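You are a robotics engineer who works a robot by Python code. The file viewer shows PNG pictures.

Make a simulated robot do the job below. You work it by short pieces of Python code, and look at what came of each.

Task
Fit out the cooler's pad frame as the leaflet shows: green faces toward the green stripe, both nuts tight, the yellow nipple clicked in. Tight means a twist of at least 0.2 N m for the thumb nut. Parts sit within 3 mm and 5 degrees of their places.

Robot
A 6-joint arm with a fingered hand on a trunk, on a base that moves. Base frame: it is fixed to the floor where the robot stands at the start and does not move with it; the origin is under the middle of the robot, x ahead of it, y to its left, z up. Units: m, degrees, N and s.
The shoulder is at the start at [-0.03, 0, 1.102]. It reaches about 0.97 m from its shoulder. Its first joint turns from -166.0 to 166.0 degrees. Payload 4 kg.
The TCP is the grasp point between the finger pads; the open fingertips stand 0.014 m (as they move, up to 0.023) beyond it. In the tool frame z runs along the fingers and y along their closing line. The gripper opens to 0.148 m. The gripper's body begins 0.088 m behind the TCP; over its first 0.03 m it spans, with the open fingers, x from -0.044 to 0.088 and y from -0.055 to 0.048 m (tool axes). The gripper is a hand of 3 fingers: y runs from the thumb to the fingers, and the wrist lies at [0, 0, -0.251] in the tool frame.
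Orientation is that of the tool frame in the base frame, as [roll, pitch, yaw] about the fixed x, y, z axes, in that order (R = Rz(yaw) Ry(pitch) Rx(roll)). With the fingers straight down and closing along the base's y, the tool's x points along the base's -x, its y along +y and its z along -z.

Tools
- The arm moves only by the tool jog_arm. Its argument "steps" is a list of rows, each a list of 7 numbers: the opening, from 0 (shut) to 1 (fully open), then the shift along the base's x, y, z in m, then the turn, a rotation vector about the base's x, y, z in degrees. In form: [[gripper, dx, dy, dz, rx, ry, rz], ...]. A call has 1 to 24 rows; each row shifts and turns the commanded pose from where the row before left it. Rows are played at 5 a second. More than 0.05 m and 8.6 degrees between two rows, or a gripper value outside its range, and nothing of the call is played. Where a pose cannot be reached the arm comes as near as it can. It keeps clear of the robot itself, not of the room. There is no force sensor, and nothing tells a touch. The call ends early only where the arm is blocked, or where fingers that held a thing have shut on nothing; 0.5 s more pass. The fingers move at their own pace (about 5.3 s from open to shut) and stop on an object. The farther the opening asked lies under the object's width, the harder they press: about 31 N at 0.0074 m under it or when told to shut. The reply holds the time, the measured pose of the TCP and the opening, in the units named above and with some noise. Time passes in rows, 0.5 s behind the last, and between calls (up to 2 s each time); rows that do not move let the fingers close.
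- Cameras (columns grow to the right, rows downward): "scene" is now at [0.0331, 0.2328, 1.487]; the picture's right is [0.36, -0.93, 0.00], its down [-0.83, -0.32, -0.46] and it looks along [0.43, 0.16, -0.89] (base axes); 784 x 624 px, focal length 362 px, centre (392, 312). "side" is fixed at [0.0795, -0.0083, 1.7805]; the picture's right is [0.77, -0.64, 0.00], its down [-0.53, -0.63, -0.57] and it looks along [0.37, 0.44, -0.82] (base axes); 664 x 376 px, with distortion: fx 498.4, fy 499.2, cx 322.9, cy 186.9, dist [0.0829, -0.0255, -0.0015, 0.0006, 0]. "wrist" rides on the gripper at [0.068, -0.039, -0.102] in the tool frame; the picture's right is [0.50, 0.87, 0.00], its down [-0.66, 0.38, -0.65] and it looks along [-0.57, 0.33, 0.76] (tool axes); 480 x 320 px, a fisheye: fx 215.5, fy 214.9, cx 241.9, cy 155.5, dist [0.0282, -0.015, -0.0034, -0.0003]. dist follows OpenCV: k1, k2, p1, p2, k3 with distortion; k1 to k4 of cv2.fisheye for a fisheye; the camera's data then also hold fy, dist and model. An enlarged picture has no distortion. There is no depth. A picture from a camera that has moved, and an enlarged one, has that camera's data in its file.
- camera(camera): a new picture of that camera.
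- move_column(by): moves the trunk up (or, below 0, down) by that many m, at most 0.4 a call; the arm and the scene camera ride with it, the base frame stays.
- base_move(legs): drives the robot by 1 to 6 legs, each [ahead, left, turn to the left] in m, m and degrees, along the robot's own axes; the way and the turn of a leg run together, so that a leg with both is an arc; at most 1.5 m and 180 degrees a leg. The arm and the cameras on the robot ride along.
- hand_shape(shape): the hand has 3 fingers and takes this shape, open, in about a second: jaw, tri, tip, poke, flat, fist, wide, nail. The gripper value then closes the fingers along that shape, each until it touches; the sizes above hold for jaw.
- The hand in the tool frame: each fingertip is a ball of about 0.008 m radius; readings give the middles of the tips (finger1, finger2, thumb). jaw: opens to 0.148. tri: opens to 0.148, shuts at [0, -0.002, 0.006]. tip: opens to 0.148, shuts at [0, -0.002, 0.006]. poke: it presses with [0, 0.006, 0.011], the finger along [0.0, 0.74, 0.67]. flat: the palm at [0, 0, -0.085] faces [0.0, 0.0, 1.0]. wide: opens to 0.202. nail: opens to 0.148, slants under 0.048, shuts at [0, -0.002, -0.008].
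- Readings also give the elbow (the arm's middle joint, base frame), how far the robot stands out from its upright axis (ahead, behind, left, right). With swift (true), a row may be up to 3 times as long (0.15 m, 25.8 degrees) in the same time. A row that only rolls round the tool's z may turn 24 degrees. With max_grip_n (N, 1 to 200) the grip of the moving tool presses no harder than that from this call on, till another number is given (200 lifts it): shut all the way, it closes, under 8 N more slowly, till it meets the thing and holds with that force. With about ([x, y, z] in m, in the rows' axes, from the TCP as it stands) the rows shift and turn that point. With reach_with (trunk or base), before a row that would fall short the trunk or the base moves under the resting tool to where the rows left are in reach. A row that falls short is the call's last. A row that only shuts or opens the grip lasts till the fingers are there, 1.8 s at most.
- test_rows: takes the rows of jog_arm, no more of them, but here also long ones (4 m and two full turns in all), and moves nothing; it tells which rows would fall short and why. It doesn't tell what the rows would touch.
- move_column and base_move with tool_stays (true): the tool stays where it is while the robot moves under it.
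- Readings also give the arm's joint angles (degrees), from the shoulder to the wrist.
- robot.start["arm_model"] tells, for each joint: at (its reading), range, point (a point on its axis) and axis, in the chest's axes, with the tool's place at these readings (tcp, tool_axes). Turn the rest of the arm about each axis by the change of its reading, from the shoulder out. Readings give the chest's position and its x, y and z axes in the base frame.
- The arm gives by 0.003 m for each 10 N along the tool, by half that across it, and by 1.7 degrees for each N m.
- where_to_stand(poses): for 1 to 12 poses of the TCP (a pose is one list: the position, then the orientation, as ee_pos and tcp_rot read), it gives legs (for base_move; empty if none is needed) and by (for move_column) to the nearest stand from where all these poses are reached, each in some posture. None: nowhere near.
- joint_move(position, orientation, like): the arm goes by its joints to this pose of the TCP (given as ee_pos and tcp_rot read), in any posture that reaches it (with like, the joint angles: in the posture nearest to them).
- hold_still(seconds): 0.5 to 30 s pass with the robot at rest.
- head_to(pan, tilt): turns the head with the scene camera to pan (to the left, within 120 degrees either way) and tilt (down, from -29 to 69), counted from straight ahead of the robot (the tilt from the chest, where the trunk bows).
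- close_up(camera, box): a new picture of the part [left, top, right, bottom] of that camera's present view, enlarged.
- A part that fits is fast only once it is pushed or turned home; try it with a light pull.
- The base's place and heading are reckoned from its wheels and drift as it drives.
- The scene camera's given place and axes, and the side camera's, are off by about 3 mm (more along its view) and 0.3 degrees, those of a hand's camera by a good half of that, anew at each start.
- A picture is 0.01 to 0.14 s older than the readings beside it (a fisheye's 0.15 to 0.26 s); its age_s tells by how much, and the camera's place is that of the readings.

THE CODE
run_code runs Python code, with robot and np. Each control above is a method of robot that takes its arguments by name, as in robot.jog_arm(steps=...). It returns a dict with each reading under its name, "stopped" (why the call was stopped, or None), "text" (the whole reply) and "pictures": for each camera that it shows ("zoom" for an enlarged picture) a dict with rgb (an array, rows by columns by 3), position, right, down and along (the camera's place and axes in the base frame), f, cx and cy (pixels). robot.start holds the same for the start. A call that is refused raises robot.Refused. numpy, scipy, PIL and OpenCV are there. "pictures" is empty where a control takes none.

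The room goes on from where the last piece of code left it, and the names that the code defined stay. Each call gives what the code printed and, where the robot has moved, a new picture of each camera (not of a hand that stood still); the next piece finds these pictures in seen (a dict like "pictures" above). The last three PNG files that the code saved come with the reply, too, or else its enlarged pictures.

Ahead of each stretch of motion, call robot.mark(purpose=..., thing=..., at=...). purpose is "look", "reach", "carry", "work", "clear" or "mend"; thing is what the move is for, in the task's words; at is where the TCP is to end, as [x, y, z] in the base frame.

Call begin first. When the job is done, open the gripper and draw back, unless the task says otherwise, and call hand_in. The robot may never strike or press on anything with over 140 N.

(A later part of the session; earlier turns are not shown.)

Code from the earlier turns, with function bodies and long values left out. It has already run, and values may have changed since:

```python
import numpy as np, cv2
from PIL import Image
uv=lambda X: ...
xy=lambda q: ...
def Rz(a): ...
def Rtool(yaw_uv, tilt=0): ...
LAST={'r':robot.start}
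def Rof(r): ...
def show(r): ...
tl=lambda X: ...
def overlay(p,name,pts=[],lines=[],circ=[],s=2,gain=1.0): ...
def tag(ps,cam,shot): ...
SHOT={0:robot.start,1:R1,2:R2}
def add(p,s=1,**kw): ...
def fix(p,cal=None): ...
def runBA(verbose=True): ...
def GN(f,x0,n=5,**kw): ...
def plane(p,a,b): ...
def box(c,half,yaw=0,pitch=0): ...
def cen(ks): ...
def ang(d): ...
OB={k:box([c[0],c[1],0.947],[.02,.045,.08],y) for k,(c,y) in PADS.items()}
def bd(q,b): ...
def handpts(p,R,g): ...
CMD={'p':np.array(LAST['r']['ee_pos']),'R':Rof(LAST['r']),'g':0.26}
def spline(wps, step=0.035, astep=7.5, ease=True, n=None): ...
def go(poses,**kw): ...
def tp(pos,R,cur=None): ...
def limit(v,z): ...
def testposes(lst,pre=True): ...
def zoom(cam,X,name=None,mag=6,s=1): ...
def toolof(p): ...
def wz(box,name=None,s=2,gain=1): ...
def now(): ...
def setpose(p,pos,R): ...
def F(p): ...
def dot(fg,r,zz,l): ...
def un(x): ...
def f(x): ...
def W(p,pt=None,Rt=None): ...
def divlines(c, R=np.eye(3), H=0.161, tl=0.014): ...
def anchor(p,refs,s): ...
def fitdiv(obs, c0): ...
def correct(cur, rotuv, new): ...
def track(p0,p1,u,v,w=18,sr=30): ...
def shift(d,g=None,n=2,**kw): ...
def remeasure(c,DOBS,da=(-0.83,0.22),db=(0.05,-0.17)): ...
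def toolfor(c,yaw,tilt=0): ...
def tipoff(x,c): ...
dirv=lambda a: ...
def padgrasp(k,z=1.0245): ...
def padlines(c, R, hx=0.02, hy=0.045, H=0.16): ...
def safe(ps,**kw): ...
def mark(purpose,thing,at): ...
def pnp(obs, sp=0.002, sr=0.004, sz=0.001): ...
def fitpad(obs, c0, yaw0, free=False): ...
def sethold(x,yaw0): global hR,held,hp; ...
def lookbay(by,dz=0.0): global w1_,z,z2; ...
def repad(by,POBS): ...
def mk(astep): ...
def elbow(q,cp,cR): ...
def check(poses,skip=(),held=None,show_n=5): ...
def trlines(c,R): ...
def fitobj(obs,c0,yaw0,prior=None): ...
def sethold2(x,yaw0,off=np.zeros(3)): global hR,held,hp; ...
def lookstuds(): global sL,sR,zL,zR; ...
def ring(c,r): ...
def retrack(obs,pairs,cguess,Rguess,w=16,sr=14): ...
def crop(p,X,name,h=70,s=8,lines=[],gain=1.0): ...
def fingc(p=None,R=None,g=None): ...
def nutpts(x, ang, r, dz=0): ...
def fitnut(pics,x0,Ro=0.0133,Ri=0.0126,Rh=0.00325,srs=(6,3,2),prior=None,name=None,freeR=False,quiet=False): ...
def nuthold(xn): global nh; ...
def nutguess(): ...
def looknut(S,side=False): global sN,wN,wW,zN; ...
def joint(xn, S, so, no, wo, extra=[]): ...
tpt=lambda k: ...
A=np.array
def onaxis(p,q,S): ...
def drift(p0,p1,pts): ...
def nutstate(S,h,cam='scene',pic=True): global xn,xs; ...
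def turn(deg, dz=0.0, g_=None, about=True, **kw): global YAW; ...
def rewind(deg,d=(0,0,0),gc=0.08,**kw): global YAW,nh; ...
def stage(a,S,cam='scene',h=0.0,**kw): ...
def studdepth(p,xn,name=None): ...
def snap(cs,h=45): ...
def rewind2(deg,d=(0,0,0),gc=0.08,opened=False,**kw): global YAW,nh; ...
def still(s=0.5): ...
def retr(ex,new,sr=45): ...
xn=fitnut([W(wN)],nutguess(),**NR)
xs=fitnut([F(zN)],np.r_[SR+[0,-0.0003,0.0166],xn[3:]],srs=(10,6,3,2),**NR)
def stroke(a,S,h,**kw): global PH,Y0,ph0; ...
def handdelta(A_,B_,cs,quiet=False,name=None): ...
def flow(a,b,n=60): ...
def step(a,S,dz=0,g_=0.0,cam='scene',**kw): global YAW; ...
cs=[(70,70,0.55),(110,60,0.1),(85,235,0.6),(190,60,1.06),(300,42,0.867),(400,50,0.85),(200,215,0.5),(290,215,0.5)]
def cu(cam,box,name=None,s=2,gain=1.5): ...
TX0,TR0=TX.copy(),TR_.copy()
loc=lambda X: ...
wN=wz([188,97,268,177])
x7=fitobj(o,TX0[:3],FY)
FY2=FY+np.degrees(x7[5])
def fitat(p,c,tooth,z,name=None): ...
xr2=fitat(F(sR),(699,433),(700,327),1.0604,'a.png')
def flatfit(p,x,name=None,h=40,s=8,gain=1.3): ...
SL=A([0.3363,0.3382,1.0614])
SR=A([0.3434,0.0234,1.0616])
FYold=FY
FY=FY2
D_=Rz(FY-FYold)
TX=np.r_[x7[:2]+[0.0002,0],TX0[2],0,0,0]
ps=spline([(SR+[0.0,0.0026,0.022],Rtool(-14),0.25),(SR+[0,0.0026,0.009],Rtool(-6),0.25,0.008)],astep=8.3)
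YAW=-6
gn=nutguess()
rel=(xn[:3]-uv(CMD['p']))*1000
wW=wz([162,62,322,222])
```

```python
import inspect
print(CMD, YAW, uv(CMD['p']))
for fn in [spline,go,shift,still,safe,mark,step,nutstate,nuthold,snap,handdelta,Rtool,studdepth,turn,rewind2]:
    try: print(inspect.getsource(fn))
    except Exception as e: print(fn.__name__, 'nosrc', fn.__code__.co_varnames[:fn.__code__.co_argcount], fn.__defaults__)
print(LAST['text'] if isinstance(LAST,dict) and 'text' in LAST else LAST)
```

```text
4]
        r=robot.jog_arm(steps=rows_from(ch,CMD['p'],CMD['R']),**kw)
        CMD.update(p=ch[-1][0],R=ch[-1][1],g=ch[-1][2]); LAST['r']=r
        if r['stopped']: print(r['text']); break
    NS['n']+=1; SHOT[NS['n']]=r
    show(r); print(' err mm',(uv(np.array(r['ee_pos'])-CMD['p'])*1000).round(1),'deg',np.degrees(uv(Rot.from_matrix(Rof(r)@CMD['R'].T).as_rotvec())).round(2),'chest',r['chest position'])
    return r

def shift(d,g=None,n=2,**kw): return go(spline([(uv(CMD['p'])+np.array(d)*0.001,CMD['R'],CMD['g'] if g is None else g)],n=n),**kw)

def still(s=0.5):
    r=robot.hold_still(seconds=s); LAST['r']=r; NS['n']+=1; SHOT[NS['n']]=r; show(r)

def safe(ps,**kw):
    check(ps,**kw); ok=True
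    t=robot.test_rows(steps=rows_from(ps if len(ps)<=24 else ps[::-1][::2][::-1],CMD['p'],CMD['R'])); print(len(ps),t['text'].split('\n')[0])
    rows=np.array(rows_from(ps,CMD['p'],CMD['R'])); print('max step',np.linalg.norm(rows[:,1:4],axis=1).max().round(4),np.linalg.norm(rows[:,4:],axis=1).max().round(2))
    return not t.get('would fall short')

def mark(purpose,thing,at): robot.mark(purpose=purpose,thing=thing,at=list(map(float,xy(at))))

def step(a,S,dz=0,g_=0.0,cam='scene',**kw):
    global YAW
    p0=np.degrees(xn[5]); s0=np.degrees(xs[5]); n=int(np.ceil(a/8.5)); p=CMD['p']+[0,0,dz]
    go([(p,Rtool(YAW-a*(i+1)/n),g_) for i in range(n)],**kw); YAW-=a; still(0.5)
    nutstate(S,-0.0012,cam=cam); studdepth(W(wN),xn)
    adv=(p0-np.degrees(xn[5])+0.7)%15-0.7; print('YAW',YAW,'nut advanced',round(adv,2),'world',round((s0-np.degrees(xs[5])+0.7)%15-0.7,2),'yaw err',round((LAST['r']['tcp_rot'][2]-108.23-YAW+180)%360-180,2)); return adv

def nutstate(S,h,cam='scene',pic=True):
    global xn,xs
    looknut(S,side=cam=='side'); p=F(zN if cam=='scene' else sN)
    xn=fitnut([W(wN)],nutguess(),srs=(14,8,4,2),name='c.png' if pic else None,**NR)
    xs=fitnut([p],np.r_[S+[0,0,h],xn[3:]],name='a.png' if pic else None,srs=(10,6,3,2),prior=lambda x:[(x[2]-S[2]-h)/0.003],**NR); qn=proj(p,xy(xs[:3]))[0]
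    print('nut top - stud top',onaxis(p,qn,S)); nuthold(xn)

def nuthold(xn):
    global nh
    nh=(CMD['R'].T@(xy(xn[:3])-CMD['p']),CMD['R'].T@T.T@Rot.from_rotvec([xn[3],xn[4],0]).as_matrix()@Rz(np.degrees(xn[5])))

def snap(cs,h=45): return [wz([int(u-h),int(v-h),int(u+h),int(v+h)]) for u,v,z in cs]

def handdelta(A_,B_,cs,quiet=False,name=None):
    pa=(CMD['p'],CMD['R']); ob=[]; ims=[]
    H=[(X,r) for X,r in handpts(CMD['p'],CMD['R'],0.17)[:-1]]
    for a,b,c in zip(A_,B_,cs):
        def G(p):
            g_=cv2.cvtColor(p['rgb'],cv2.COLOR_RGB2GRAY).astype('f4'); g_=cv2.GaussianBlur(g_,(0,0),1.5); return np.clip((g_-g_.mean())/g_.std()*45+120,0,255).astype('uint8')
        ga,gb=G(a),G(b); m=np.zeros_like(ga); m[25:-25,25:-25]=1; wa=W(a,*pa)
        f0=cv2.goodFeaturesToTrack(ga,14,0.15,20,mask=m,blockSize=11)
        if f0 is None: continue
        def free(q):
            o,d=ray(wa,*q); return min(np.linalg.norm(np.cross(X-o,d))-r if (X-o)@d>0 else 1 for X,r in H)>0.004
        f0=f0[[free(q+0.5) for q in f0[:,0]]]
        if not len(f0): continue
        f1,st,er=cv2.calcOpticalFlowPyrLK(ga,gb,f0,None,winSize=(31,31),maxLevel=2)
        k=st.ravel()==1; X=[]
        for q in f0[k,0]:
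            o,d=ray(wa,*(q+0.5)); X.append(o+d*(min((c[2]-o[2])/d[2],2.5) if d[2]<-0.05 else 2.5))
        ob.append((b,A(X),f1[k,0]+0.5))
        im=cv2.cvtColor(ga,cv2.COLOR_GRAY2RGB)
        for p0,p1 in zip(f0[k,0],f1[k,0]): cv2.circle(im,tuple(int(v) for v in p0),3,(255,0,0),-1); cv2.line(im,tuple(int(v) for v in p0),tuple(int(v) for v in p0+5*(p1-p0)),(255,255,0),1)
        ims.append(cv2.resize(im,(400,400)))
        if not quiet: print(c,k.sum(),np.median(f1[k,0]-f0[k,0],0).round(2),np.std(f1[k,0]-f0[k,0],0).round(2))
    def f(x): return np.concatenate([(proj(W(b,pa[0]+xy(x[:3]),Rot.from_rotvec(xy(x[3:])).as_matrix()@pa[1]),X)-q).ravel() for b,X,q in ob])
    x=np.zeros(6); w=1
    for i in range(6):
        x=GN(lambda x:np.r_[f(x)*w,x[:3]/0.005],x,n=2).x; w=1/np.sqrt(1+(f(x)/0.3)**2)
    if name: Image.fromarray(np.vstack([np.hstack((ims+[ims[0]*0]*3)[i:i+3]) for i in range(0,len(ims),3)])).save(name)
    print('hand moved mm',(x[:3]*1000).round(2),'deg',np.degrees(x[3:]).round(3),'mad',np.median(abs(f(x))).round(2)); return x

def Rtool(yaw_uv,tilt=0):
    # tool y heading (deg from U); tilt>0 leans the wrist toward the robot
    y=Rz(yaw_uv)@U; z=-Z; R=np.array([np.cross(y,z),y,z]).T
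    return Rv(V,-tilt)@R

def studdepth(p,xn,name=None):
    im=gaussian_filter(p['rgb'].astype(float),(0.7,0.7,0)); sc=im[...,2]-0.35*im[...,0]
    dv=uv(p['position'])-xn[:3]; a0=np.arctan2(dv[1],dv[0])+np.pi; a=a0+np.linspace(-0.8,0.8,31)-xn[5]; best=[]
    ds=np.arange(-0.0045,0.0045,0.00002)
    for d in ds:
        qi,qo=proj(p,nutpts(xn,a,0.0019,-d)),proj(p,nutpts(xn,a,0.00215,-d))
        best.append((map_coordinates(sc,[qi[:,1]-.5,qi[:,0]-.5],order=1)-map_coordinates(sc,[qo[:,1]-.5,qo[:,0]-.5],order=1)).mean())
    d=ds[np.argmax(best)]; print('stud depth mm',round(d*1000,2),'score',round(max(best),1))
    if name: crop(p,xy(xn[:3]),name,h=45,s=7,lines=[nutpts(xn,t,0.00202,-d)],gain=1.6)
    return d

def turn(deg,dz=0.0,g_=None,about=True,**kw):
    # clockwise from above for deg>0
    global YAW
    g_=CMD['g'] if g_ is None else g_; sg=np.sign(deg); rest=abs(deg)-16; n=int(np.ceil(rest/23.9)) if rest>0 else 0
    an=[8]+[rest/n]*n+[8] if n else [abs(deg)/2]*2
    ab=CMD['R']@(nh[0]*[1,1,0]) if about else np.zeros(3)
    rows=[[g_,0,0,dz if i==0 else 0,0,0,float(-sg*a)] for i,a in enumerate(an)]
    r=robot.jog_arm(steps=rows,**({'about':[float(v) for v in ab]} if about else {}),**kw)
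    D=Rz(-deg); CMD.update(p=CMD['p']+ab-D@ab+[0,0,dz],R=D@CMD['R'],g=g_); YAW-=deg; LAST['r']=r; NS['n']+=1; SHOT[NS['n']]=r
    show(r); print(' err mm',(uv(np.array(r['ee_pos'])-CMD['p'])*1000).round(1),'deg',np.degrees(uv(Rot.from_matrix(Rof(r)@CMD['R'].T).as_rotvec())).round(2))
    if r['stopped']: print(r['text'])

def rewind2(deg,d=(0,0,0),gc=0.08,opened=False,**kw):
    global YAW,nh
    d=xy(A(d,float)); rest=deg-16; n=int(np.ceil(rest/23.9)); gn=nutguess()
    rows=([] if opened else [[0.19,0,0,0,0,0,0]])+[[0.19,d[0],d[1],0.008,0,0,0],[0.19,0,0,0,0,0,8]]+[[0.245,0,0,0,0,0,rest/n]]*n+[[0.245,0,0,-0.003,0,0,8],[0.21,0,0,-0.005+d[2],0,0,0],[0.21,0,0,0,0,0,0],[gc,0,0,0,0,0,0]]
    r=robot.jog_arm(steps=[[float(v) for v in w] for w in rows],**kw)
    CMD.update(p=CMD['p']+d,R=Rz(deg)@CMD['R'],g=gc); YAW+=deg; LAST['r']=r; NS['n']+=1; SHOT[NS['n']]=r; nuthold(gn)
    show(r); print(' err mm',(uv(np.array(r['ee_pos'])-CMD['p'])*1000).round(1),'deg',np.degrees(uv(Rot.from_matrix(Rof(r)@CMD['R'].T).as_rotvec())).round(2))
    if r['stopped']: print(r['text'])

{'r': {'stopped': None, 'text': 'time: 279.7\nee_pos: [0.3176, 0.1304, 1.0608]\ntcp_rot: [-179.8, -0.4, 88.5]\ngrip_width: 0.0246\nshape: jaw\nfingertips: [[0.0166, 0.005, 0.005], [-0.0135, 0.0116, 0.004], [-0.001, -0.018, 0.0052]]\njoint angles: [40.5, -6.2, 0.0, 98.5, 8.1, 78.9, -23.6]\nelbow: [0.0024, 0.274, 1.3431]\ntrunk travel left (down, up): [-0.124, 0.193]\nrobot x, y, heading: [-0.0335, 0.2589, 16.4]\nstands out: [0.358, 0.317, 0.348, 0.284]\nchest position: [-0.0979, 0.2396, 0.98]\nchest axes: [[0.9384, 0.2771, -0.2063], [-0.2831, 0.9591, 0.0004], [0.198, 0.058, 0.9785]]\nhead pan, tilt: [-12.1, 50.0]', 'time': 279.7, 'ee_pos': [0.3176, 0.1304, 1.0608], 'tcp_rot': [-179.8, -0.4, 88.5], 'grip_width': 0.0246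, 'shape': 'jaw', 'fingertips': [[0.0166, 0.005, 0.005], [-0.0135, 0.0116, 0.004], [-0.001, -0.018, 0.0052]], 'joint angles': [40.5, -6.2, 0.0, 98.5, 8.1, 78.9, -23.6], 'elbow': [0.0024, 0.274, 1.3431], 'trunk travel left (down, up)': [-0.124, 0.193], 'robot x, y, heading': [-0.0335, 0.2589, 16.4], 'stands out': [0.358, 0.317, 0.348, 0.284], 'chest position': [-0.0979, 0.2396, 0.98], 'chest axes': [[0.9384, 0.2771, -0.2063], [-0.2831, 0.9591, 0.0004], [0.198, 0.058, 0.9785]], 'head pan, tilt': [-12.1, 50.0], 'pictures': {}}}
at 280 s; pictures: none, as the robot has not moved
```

```python
print(CMD, YAW, uv(CMD['p']))
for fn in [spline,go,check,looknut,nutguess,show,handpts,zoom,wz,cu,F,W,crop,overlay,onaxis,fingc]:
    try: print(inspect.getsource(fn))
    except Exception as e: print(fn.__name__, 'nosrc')
print(OB); print(cs)
```

```text
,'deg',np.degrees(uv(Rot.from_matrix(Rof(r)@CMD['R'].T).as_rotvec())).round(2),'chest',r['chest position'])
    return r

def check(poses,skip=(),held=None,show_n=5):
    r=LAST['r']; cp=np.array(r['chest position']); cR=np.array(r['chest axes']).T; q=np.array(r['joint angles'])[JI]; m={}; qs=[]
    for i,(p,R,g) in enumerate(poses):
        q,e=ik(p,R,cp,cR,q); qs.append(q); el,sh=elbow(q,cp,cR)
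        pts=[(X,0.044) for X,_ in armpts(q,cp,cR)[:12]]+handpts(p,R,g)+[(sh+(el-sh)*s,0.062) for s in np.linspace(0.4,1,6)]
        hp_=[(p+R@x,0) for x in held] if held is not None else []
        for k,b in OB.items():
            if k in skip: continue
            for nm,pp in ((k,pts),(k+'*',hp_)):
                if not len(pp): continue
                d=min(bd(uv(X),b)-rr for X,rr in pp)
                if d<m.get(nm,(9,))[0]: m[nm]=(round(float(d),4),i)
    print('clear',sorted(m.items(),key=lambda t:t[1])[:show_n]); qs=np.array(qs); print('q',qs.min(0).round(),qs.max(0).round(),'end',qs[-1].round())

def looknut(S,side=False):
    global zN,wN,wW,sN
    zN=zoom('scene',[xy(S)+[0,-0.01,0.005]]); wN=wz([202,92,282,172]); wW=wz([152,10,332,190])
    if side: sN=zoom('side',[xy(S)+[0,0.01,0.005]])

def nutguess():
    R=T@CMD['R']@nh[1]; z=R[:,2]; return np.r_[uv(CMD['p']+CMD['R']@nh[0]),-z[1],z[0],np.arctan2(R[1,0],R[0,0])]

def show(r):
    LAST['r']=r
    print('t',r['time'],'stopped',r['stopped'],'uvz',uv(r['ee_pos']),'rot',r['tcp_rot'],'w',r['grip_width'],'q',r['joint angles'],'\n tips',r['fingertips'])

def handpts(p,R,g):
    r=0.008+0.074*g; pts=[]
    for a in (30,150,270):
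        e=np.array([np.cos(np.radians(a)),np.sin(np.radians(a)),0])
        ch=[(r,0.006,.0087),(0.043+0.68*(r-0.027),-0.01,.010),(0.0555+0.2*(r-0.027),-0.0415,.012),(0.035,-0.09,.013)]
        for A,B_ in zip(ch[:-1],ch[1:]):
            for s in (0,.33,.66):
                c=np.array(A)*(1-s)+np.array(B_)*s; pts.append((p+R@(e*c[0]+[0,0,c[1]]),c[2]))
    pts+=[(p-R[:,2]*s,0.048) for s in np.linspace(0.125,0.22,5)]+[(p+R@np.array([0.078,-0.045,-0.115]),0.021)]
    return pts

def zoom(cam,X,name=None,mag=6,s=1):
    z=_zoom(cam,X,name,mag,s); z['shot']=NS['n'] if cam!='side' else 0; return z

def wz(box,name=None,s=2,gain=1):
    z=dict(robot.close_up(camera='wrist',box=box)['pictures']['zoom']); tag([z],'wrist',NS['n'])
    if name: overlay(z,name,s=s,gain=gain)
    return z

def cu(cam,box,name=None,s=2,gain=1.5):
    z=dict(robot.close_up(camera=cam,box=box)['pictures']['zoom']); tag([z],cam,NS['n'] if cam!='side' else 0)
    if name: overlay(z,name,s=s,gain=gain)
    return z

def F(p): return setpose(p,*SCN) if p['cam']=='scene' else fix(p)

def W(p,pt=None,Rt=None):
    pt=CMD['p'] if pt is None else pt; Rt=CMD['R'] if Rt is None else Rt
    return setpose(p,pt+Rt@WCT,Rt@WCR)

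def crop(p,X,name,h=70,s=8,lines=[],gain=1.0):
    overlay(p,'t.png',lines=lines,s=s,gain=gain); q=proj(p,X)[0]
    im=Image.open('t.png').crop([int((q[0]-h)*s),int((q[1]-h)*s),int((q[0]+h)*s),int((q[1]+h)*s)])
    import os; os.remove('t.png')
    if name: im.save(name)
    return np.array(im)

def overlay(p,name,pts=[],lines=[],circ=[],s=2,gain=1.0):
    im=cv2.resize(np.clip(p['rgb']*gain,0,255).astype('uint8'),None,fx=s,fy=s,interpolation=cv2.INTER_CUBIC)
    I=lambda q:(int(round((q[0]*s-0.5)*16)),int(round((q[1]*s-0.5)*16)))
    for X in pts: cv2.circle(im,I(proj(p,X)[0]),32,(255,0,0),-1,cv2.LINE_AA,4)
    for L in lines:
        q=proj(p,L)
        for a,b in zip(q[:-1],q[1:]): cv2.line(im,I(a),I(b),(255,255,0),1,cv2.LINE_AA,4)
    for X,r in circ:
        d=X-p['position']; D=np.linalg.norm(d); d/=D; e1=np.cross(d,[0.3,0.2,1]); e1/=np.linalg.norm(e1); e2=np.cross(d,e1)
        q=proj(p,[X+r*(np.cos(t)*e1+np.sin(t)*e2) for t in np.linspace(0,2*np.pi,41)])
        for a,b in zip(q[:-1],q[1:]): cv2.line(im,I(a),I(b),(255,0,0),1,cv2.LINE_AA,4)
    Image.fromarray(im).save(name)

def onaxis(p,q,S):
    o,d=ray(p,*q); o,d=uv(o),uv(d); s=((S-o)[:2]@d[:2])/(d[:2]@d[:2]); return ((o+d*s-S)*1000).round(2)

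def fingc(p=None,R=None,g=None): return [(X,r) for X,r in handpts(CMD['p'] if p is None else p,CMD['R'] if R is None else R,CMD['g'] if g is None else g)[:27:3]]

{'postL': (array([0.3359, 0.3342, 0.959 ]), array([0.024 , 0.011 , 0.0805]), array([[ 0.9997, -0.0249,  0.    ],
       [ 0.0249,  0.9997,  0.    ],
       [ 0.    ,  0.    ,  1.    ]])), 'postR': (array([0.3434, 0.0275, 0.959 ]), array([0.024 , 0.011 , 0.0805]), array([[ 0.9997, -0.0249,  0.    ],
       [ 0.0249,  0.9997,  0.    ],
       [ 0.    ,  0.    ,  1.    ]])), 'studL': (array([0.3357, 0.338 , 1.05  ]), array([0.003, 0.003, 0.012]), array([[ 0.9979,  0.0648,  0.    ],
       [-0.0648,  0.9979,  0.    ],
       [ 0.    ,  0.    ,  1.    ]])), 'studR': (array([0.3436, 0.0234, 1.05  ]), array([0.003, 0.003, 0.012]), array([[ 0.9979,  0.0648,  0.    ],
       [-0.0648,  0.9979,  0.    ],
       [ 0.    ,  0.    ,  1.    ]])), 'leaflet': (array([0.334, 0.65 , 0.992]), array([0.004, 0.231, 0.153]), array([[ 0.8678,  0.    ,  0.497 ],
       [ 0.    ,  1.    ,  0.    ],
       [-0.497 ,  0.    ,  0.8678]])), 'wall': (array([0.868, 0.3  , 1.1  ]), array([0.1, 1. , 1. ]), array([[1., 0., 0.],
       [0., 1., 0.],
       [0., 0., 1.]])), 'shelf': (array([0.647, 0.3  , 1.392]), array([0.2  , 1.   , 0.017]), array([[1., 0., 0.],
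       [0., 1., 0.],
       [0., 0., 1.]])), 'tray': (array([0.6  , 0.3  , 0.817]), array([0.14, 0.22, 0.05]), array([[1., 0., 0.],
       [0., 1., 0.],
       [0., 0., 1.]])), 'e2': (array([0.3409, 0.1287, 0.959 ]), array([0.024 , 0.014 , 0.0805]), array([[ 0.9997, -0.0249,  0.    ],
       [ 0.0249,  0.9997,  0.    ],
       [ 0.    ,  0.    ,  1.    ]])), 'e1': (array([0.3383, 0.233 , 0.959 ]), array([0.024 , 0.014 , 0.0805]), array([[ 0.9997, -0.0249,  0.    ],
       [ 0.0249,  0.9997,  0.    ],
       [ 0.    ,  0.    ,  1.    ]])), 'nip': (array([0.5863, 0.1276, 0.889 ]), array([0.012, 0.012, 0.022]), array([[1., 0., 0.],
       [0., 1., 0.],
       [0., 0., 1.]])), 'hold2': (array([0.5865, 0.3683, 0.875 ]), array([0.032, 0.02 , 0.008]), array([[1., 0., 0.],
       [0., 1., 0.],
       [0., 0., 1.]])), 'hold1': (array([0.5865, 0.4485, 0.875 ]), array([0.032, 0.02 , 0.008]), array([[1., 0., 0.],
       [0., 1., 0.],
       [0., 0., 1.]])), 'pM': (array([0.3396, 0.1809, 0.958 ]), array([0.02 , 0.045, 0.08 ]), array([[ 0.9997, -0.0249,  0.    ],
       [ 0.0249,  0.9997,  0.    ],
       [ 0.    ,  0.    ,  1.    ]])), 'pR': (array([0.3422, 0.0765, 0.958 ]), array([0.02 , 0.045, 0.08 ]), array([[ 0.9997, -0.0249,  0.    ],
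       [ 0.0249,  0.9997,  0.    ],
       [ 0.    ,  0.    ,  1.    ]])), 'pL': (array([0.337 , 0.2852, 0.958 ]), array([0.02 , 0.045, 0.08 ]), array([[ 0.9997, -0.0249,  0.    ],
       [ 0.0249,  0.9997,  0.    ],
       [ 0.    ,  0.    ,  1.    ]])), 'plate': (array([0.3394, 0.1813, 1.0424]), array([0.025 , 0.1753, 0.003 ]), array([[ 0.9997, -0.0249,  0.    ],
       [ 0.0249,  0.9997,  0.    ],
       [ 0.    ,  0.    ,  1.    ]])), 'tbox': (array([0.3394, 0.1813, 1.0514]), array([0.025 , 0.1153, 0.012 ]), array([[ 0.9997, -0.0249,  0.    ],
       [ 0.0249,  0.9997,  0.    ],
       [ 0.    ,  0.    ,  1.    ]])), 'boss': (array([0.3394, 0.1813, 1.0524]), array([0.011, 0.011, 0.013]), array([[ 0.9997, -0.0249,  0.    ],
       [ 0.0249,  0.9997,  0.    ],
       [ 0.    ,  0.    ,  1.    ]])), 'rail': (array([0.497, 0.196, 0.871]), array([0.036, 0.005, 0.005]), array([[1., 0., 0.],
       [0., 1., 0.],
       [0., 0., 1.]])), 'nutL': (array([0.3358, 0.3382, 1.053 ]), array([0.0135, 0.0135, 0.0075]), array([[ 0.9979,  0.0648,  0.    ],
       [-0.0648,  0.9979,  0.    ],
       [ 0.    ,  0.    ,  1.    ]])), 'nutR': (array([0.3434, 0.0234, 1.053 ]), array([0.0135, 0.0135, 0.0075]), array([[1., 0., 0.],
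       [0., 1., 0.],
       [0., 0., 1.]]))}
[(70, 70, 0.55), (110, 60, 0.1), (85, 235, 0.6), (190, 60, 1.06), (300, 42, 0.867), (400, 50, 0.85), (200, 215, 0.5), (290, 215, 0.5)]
at 280 s; pictures: none, as the robot has not moved
```

```python
print(CMD, YAW, uv(CMD['p']))
SA=snap(cs,40)
p=robot.camera(camera='scene')['pictures']['scene']; Image.fromarray(p['rgb']).save('a.png')
p=robot.camera(camera='wrist')['pictures']['wrist']; Image.fromarray(p['rgb']).resize((960,640)).save('b.png')
print(SL,SR)
```

```text
{'p': array([0.3166, 0.1319, 1.0631]), 'R': array([[ 0.031 ,  0.9995,  0.    ],
       [ 0.9995, -0.031 ,  0.    ],
       [ 0.    ,  0.    , -1.    ]]), 'g': 0.1} -20 [0.342  0.0263 1.0631]
[0.3363 0.3382 1.0614] [0.3434 0.0234 1.0616]
at 280 s; pictures: a.png, b.png
```

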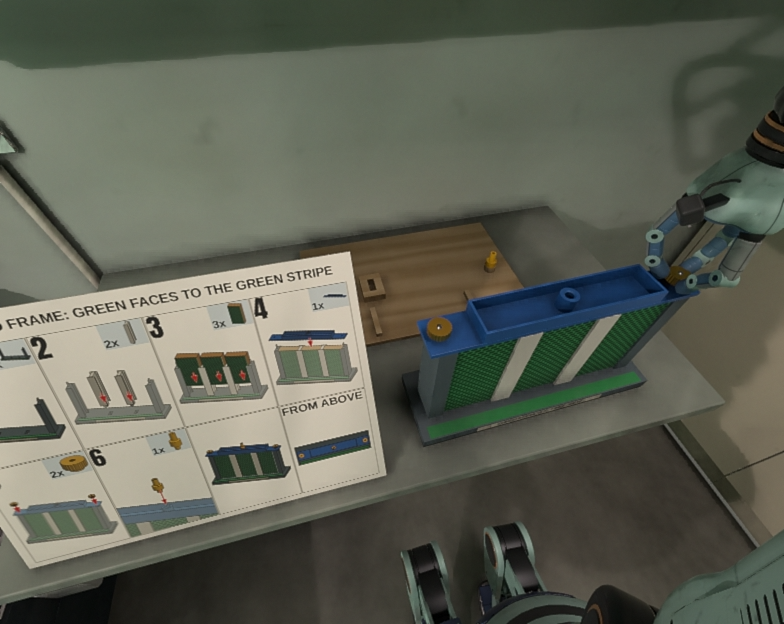

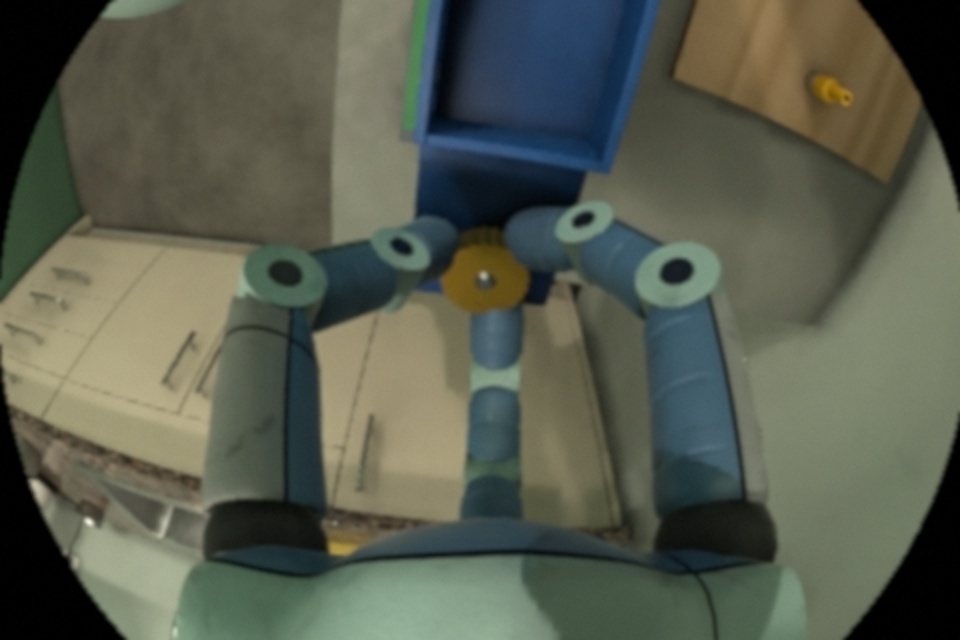

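```python
mark('clear','thumb nut',uv(CMD['p'])+[0,0,0.025])
r=go([(CMD['p'],CMD['R'],0.21)]); still(0.5)
SB=snap(cs,40); handdelta(SA,SB,cs)
nutstate(SR,-0.0012); studdepth(W(wN),xn); print(np.degrees(xn[5])%15,np.degrees(xs[5])%15)
```

```text
t 280.6 stopped None uvz [0.3425 0.0253 1.0625] rot [-180.0, -0.3, 88.2] w 0.0292 q [40.6, -6.2, 0.0, 98.4, 8.1, 79.0, -23.4] 
 tips [[0.0188, 0.0072, 0.0048], [-0.0154, 0.0141, 0.0051], [0.0, -0.0205, 0.0048]]
 err mm [ 0.5 -1.  -0.6] deg [ 0.28 -0.1  -0.03] chest [-0.0983, 0.2399, 0.98]
t 281.1 stopped None uvz [0.3426 0.0252 1.0624] rot [-180.0, -0.3, 88.2] w 0.0299 q [40.6, -6.2, 0.0, 98.4, 8.2, 79.0, -23.4] 
 tips [[0.0188, 0.0072, 0.0048], [-0.016, 0.0127, 0.0043], [0.0, -0.0205, 0.0048]]
(70, 70, 0.55) 13 [0.12 1.82] [0.22 0.61]
(110, 60, 0.1) 14 [1.8  2.85] [0.59 0.67]
(85, 235, 0.6) 10 [3.88 1.14] [1.29 0.47]
(190, 60, 1.06) 3 [1.55 2.26] [0.28 0.3 ]
(300, 42, 0.867) 1 [-2.03 -0.12] [0. 0.]
(400, 50, 0.85) 6 [-1.7   0.17] [0.57 0.7 ]
(200, 215, 0.5) 4 [3.57 0.55] [0.19 0.6 ]
hand moved mm [-0.25  0.54  1.2 ] deg [ 0.018 -0.039 -0.213] mad 0.18
nut [0.3415 0.0265 1.0614] rel CMD mm [-0.54  0.16 -1.72] tilt [-0.48 -0.13] phase 10.86 R [13.5  12.8   3.25] n [67]
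nut [0.3427 0.0243 1.0609] rel CMD mm [ 0.71 -1.97 -2.16] tilt [-0.06  0.04] phase 11.06 R [13.5  12.8   3.25] n [45]
nut top - stud top [-0.15 -0.08 -1.4 ]
stud depth mm -1.26 score 25.8
10.855915097087202 11.056738358083246
at 281 s; pictures: scene, wrist, side, c.png, a.png
```

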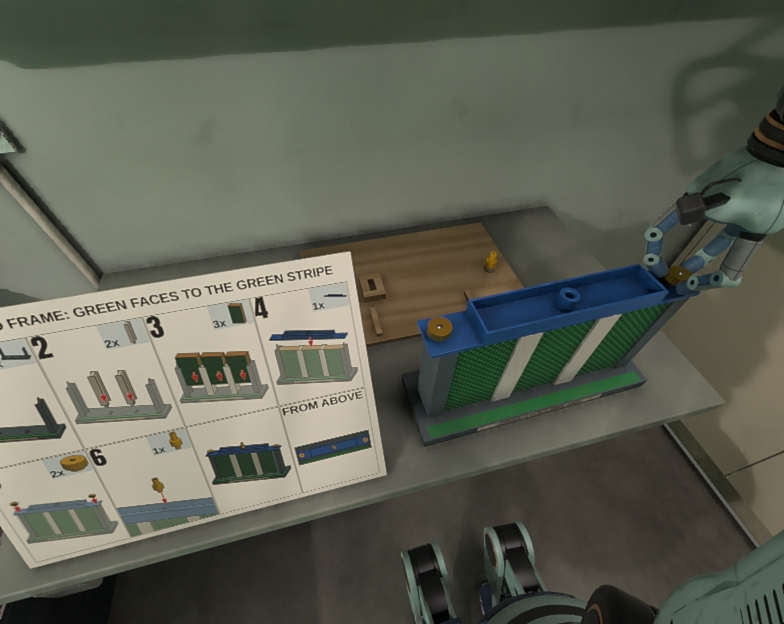

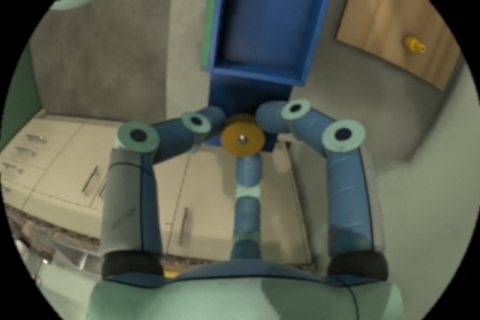

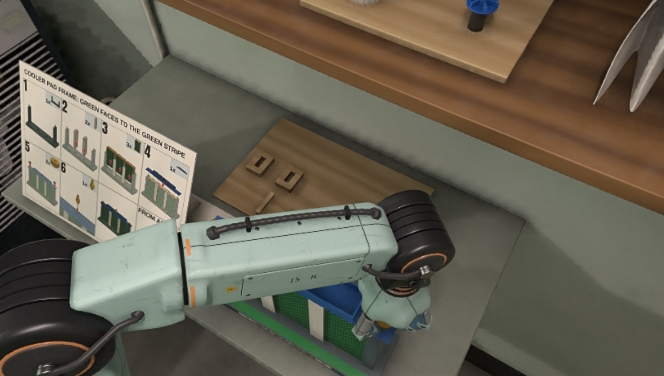

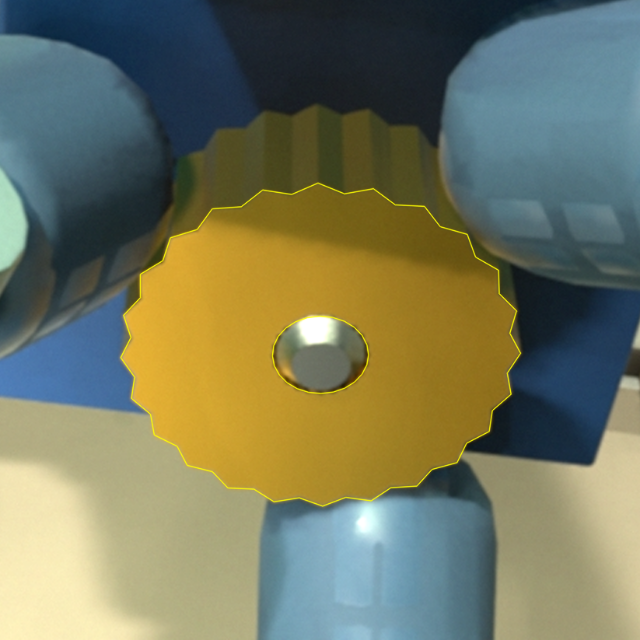

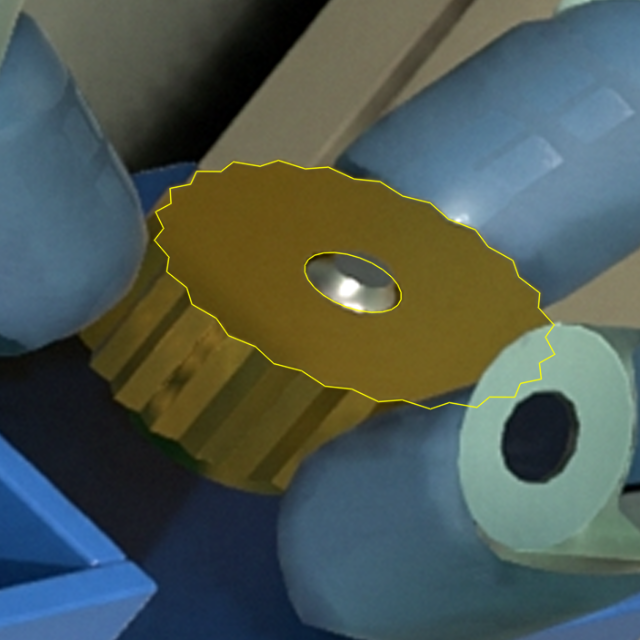

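```python
check([(CMD['p'],CMD['R'],0.28)])
r=go([(CMD['p']+[0,0,0.0],CMD['R'],0.28)]); still(0.5)
SC=snap(cs,40); handdelta(SA,SC,cs)
nutstate(SR,-0.0012); studdepth(W(wN),xn); print(np.degrees(xn[5])%15,np.degrees(xs[5])%15)
```

```text
clear [('nutR', (0.0019, 0)), ('plate', (0.003, 0)), ('tbox', (0.007, 0)), ('postR', (0.0094, 0)), ('pR', (0.0104, 0))]
q [ 40.  -7.  99.   8.  79. -23.] [ 40.  -7.  99.   8.  79. -23.] end [ 40.  -7.  99.   8.  79. -23.]
t 281.9 stopped None uvz [0.3425 0.0253 1.0625] rot [179.9, -0.3, 88.2] w 0.0409 q [40.6, -6.2, 0.0, 98.4, 8.1, 79.0, -23.4] 
 tips [[0.0251, 0.0145, 0.0053], [-0.0239, 0.0139, 0.0063], [-0.0004, -0.03, 0.0059]]
 err mm [ 0.5 -1.  -0.6] deg [ 0.25 -0.2  -0.03] chest [-0.0983, 0.2399, 0.9799]
t 282.5 stopped None uvz [0.3425 0.0253 1.0625] rot [179.9, -0.3, 88.2] w 0.0408 q [40.6, -6.2, 0.0, 98.4, 8.1, 79.0, -23.4] 
 tips [[0.0251, 0.0145, 0.0053], [-0.0239, 0.0139, 0.0063], [-0.0004, -0.03, 0.0059]]
(70, 70, 0.55) 13 [0.14 1.76] [0.21 0.57]
(110, 60, 0.1) 14 [1.87 2.79] [0.49 0.59]
(85, 235, 0.6) 10 [4.02 1.01] [1.06 0.5 ]
(190, 60, 1.06) 3 [2.08 2.4 ] [0.5  0.52]
(300, 42, 0.867) 1 [-1.7 -0.5] [0. 0.]
(400, 50, 0.85) 6 [-1.66  0.11] [0.55 0.7 ]
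(200, 215, 0.5) 4 [3.78 0.14] [0.57 1.24]
hand moved mm [-0.31  0.54  1.24] deg [ 0.009 -0.039 -0.217] mad 0.2
nut [0.3415 0.0264 1.0614] rel CMD mm [-0.47  0.11 -1.74] tilt [-0.41  0.23] phase 10.88 R [13.5  12.8   3.21] n [65]
nut [0.3429 0.0239 1.0608] rel CMD mm [ 0.94 -2.41 -2.34] tilt [-0.21 -0.06] phase 11.11 R [13.5  12.8   3.24] n [42]
nut top - stud top [-0.15 -0.08 -1.26]
stud depth mm -1.18 score 27.3
10.880843843513121 11.111074719992525
at 282 s; pictures: scene, wrist, side, c.png, a.png
```

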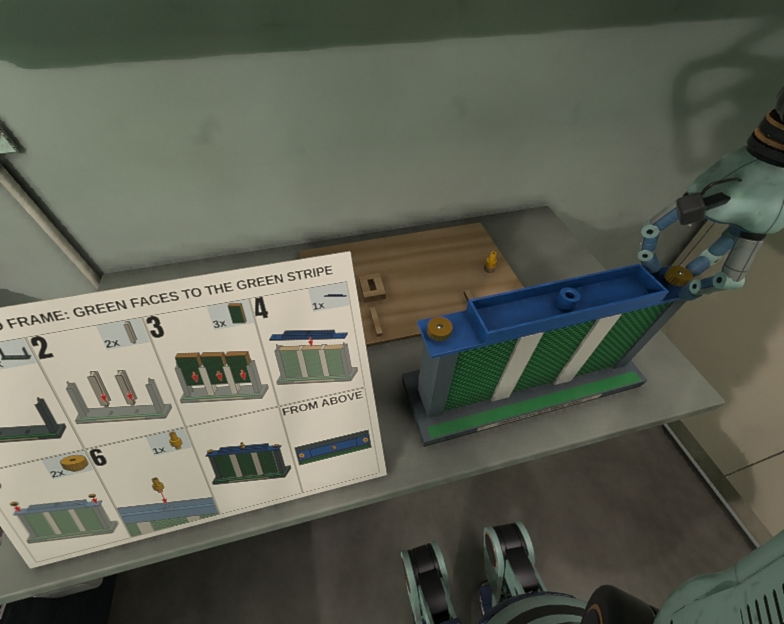

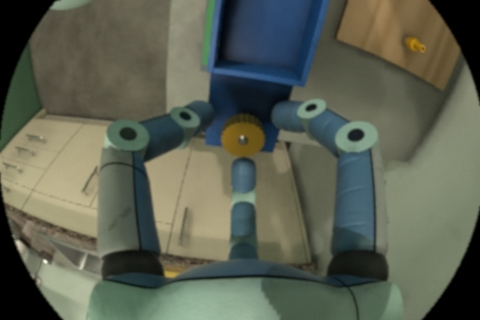

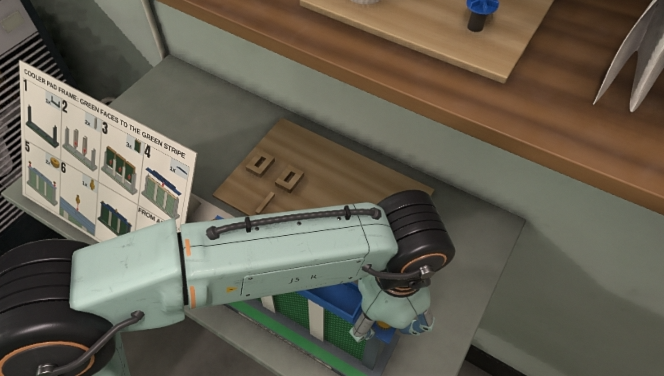

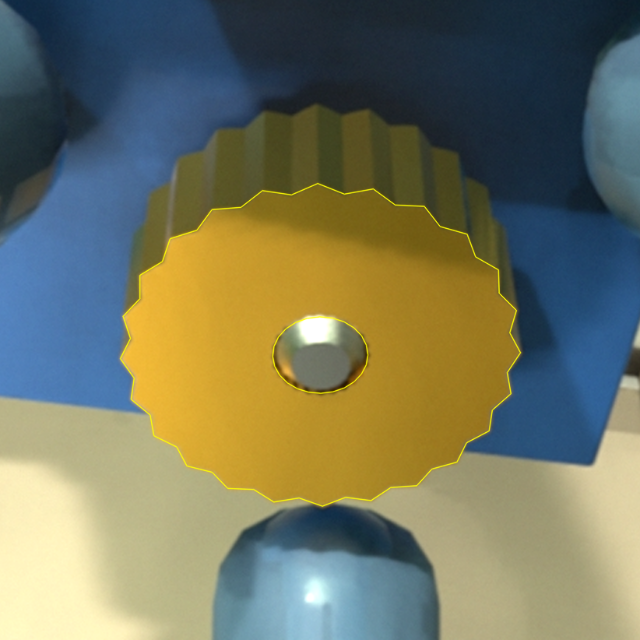

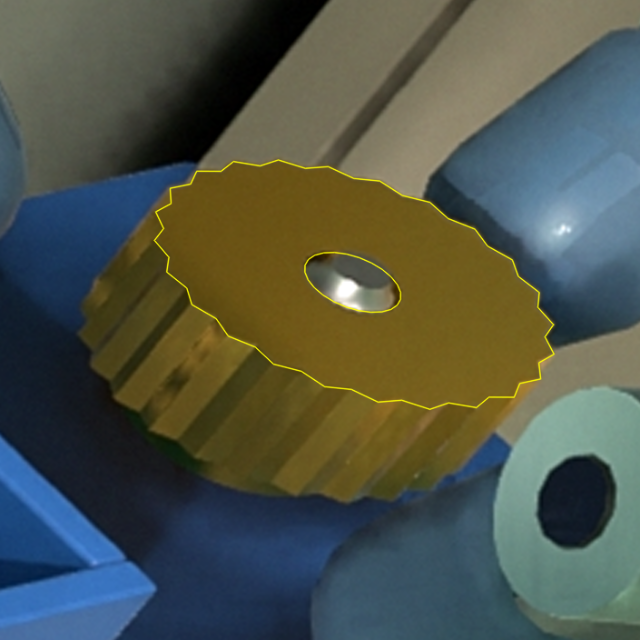

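```python
ks=sorted(SHOT)
for k in ks[-75:]:
    r=SHOT[k]
    if 'fingertips' not in r: continue
    tp=A(r['fingertips']); an=(np.degrees(np.arctan2(tp[:,1],tp[:,0]))-[30,150,270]+180)%360-180
    print(k,r['time'],uv(r['ee_pos']).round(4),'yaw',round((r['tcp_rot'][2]-108.23+180)%360-180,2),'J6',r['joint angles'][-1],'w',r['grip_width'],'r',(np.hypot(tp[:,0],tp[:,1])*1000).round(1),'an',an.round(0))
```

```text
63 146.4 [0.3328 0.3485 1.0647] yaw -146.23 J6 167.1 w 0.0246 r [17.4 19.2 18.6] an [ 1.  3. -1.]
64 152.3 [0.3343 0.3489 1.0638] yaw -171.93 J6 -166.8 w 0.0274 r [18.3 20.2 19.8] an [ 0. -1.  1.]
65 155.9 [0.3351 0.3484 1.0625] yaw -146.53 J6 167.5 w 0.027 r [19.1 19.3 19.1] an [-0. -5.  0.]
66 160.6 [0.3329 0.3487 1.0627] yaw -172.23 J6 -166.4 w 0.0277 r [17.  18.5 19.1] an [-2.  0.  0.]
67 162.2 [0.3338 0.3506 1.0625] yaw 77.67 J6 -55.9 w 0.0272 r [18.9 16.8 19.1] an [1. 1. 0.]
68 164.0 [0.3337 0.3483 1.0625] yaw -42.13 J6 63.3 w 0.0265 r [16.2 16.9 19.1] an [0. 0. 0.]
69 165.5 [0.3317 0.3482 1.0625] yaw -146.43 J6 167.5 w 0.0265 r [16.2 16.3 19.1] an [0. 3. 0.]
70 170.5 [0.3341 0.3492 1.0606] yaw -172.23 J6 -166.6 w 0.0265 r [18.8 19.5 17.4] an [-2.  3. -1.]
71 172.0 [0.3346 0.3474 1.0611] yaw 116.07 J6 -94.8 w 0.0265 r [18.8 18.  17.4] an [-2.  2. -1.]
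72 173.5 [0.3343 0.3477 1.061 ] yaw 51.67 J6 -30.2 w 0.0264 r [17.7 18.3 17.4] an [-2.  1. -1.]
73 174.9 [0.3342 0.3497 1.0608] yaw -14.23 J6 35.2 w 0.0261 r [17.9 18.3 18.2] an [-1.  1. -0.]
74 176.2 [0.3335 0.3496 1.0606] yaw -80.33 J6 101.6 w 0.0261 r [17.9 18.5 16.6] an [-1.  0.  0.]
75 177.9 [0.3347 0.3507 1.0603] yaw -146.23 J6 167.4 w 0.026 r [17.9 18.5 16.6] an [0. 0. 0.]
76 183.0 [0.334  0.3508 1.0618] yaw -172.53 J6 -166.2 w 0.0279 r [19.5 16.8 17.9] an [-4. -4.  0.]
77 184.4 [0.3345 0.3502 1.0612] yaw 102.47 J6 -81.2 w 0.0277 r [18.7 16.8 17.9] an [-1. -4.  0.]
78 185.7 [0.334  0.348  1.0617] yaw 62.67 J6 -41.5 w 0.0274 r [18.4 16.8 17.9] an [-2. -4.  0.]
79 187.3 [0.3339 0.3497 1.0615] yaw -41.23 J6 62.5 w 0.0277 r [16.5 18.  19.1] an [  6. -12.   1.]
80 188.7 [0.3341 0.3496 1.0613] yaw -41.23 J6 62.6 w 0.0283 r [19.2 19.4 20.1] an [  7. -17.   1.]
81 192.3 [0.3323 0.3491 1.061 ] yaw 171.67 J6 -150.5 w 0.0321 r [17.8 18.7 19.9] an [ 3. -3.  0.]
82 193.2 [0.3337 0.3491 1.0606] yaw 159.67 J6 -138.5 w 0.0313 r [18.7 18.7 18.8] an [-8. -7.  1.]
83 193.9 [0.3344 0.3477 1.0603] yaw 159.47 J6 -138.5 w 0.0362 r [21.2 23.  21.3] an [-7. -7.  1.]
84 197.5 [0.6164 0.1108 0.9067] yaw 148.67 J6 -164.3 w 0.0448 r [30.5 29.4 30.3] an [0. 0. 1.]
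85 199.4 [0.6196 0.1133 0.8849] yaw 148.67 J6 -163.9 w 0.0254 r [20.5 17.9 20. ] an [ 0. -1. -0.]
86 202.4 [0.3632 0.0333 1.0928] yaw 128.77 J6 -168.4 w 0.0249 r [19.3 17.9 20. ] an [-4. -1. -0.]
87 202.9 [0.3634 0.0333 1.0926] yaw 128.77 J6 -168.4 w 0.0249 r [19.3 17.9 20. ] an [-4. -1. -0.]
88 204.0 [0.3623 0.0369 1.079 ] yaw 128.77 J6 -167.9 w 0.0249 r [19.3 17.9 20. ] an [-4. -1. -0.]
89 205.0 [0.3624 0.0389 1.0721] yaw 128.77 J6 -167.9 w 0.0249 r [19.3 17.9 20. ] an [-4. -1. -0.]
90 205.8 [0.3627 0.0387 1.0641] yaw 128.77 J6 -168.0 w 0.0254 r [19.3 17.4 20. ] an [-4.  1. -0.]
91 206.3 [0.3625 0.0391 1.0639] yaw 128.67 J6 -167.9 w 0.0254 r [18.3 17.4 20. ] an [-5.  1. -0.]
92 209.9 [0.3634 0.0372 1.0645] yaw 152.47 J6 168.3 w 0.0254 r [20.1 17.4 20. ] an [-3.  1. -0.]
93 216.1 [0.3603 0.0365 1.0623] yaw 128.67 J6 -168.3 w 0.0286 r [20.  18.4 19.3] an [-2.  0. -1.]
94 219.8 [0.3618 0.0362 1.0626] yaw 152.57 J6 167.7 w 0.0277 r [19.8 18.9 19.3] an [-1. -2. -1.]
95 224.6 [0.3609 0.0355 1.0643] yaw 128.77 J6 -168.4 w 0.0284 r [17.6 19.8 19.3] an [-1.  0. -1.]
96 228.4 [0.3626 0.0368 1.0636] yaw 152.67 J6 167.8 w 0.0279 r [19.6 19.2 19.2] an [ 2. -2.  1.]
97 233.7 [0.3615 0.0353 1.0632] yaw 128.57 J6 -168.4 w 0.0231 r [18.3 20.1 18.2] an [-3. -4. -1.]
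98 237.3 [0.3619 0.0372 1.0642] yaw 152.37 J6 168.0 w 0.0238 r [18.3 20.1 17.6] an [-3. -4.  3.]
99 243.0 [0.3634 0.0371 1.0634] yaw 128.87 J6 -168.1 w 0.0192 r [20.3 17.2 17.4] an [ 0. -1. -0.]
100 244.8 [0.3608 0.0355 1.0625] yaw 2.67 J6 -42.1 w 0.0185 r [19.7 18.4 17.7] an [-1. -4.  1.]
101 245.6 [0.3613 0.0362 1.063 ] yaw -9.43 J6 -30.2 w 0.0184 r [19.7 18.4 17.9] an [-0. -4. -2.]
102 246.5 [0.3609 0.0364 1.063 ] yaw -21.23 J6 -18.6 w 0.0185 r [19.4 17.1 17.9] an [-2. -7. -2.]
103 247.4 [0.3613 0.0374 1.0623] yaw -33.43 J6 -5.8 w 0.0183 r [17.  19.4 17.9] an [-9. -9. -2.]
104 248.3 [0.3617 0.0373 1.0624] yaw -45.23 J6 5.8 w 0.0179 r [17.  19.4 17.9] an [-9. -9. -2.]
105 249.6 [0.3613 0.0362 1.062 ] yaw -45.43 J6 5.8 w 0.0336 r [25.1 23.7 23.9] an [ 1. -2. -0.]
106 251.9 [0.3608 0.0369 1.0601] yaw -2.93 J6 -36.2 w 0.0253 r [17.1 23.8 22.1] an [ 1.  4. -2.]
107 252.5 [0.3608 0.0369 1.06  ] yaw -3.13 J6 -36.0 w 0.0253 r [17.1 23.8 22.1] an [ 1.  4. -2.]
108 252.9 [0.3609 0.0369 1.0601] yaw -3.03 J6 -36.1 w 0.0253 r [17.1 23.8 22.1] an [ 1.  4. -2.]
109 253.7 [0.3609 0.0369 1.0601] yaw -3.23 J6 -36.1 w 0.0253 r [17.1 23.8 22.1] an [ 1.  4. -2.]
110 254.7 [0.3625 0.037  1.0622] yaw -3.23 J6 -36.3 w 0.0309 r [23.1 22.9 23.5] an [ 3. -2. -1.]
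111 255.2 [0.3625 0.037  1.0621] yaw -3.33 J6 -36.3 w 0.0309 r [23.1 22.9 22.1] an [ 3. -2.  1.]
112 256.4 [0.3633 0.0373 1.0615] yaw -3.33 J6 -36.1 w 0.0238 r [17.8 18.  18.6] an [-4. -5.  1.]
113 256.9 [0.3634 0.0372 1.0615] yaw -3.33 J6 -36.1 w 0.0238 r [17.8 18.  18.6] an [-4. -5.  1.]
114 257.8 [0.3636 0.0366 1.0614] yaw -17.03 J6 -22.4 w 0.0238 r [16.4 17.8 18.6] an [-9. -9.  1.]
115 258.3 [0.3635 0.0367 1.0614] yaw -16.93 J6 -22.5 w 0.0241 r [16.9 17.8 18.6] an [-5. -9.  1.]
116 259.1 [0.362  0.0367 1.0606] yaw -31.03 J6 -8.3 w 0.024 r [16.9 17.8 18.6] an [-5. -9.  1.]
117 259.6 [0.3621 0.0368 1.0606] yaw -30.93 J6 -8.4 w 0.024 r [16.9 16.6 18.6] an [-5. -6.  1.]
118 260.3 [0.3622 0.0368 1.0606] yaw -44.83 J6 5.5 w 0.024 r [16.9 16.6 18.6] an [-5. -6.  1.]
119 260.8 [0.3622 0.0368 1.0606] yaw -44.83 J6 5.5 w 0.024 r [16.9 17.7 18.6] an [-5. -4.  1.]
120 262.3 [0.363  0.0385 1.0676] yaw -58.43 J6 19.3 w 0.0001 r [14.1 14.5  3.1] an [ 117.   91. -176.]
121 263.1 [0.363  0.0384 1.0677] yaw -58.43 J6 19.3 w 0.0001 r [12.3 14.5  3.1] an [ 116.   91. -176.]
122 269.9 [0.3617 0.0424 1.0666] yaw -58.93 J6 19.7 w 0.0288 r [23.2 14.  16.7] an [ 4. 59.  0.]
123 270.4 [0.3632 0.0334 1.0653] yaw -58.63 J6 19.0 w 0.0562 r [21.7 60.7 27.2] an [  1. -15.   0.]
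124 272.1 [0.3609 0.0378 1.0935] yaw -58.33 J6 18.8 w 0.0378 r [27.1 26.2 27.2] an [2. 1. 0.]
125 272.9 [0.361  0.0379 1.0935] yaw -58.33 J6 18.8 w 0.0378 r [27.1 26.2 27.2] an [2. 1. 0.]
126 274.9 [0.3428 0.0263 1.0687] yaw -5.93 J6 -37.3 w 0.0378 r [27.1 26.2 27.2] an [2. 1. 0.]
127 275.4 [0.3426 0.0263 1.069 ] yaw -6.13 J6 -37.2 w 0.0378 r [27.1 26.2 27.2] an [2. 1. 0.]
128 276.2 [0.3417 0.0248 1.0627] yaw -6.13 J6 -37.4 w 0.0319 r [22.8 22.3 23.2] an [1. 0. 0.]
129 276.7 [0.3417 0.0248 1.0626] yaw -6.13 J6 -37.4 w 0.0321 r [24.7 24.3 24.3] an [-2.  1.  1.]
130 277.8 [0.3422 0.025  1.0609] yaw -6.13 J6 -37.3 w 0.0256 r [17.7 17.8 18. ] an [-1. -0. -3.]
131 278.3 [0.3421 0.0251 1.0609] yaw -6.13 J6 -37.3 w 0.0251 r [17.7 17.8 18. ] an [-1. -0. -3.]
132 279.2 [0.3424 0.0244 1.0609] yaw -19.73 J6 -23.6 w 0.0246 r [17.3 17.8 18. ] an [-13. -11.  -3.]
133 279.7 [0.3425 0.0245 1.0608] yaw -19.73 J6 -23.6 w 0.0246 r [17.3 17.8 18. ] an [-13. -11.  -3.]
134 280.6 [0.3425 0.0253 1.0625] yaw -20.03 J6 -23.4 w 0.0292 r [20.1 20.9 20.5] an [ -9. -12.   0.]
135 281.1 [0.3426 0.0252 1.0624] yaw -20.03 J6 -23.4 w 0.0299 r [20.1 20.4 20.5] an [-9. -8.  0.]
136 281.9 [0.3425 0.0253 1.0625] yaw -20.03 J6 -23.4 w 0.0409 r [29.  27.6 30. ] an [ 0. -0. -1.]
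137 282.5 [0.3425 0.0253 1.0625] yaw -20.03 J6 -23.4 w 0.0408 r [29.  27.6 30. ] an [ 0. -0. -1.]
at 282 s; pictures: none, as the robot has not moved
```

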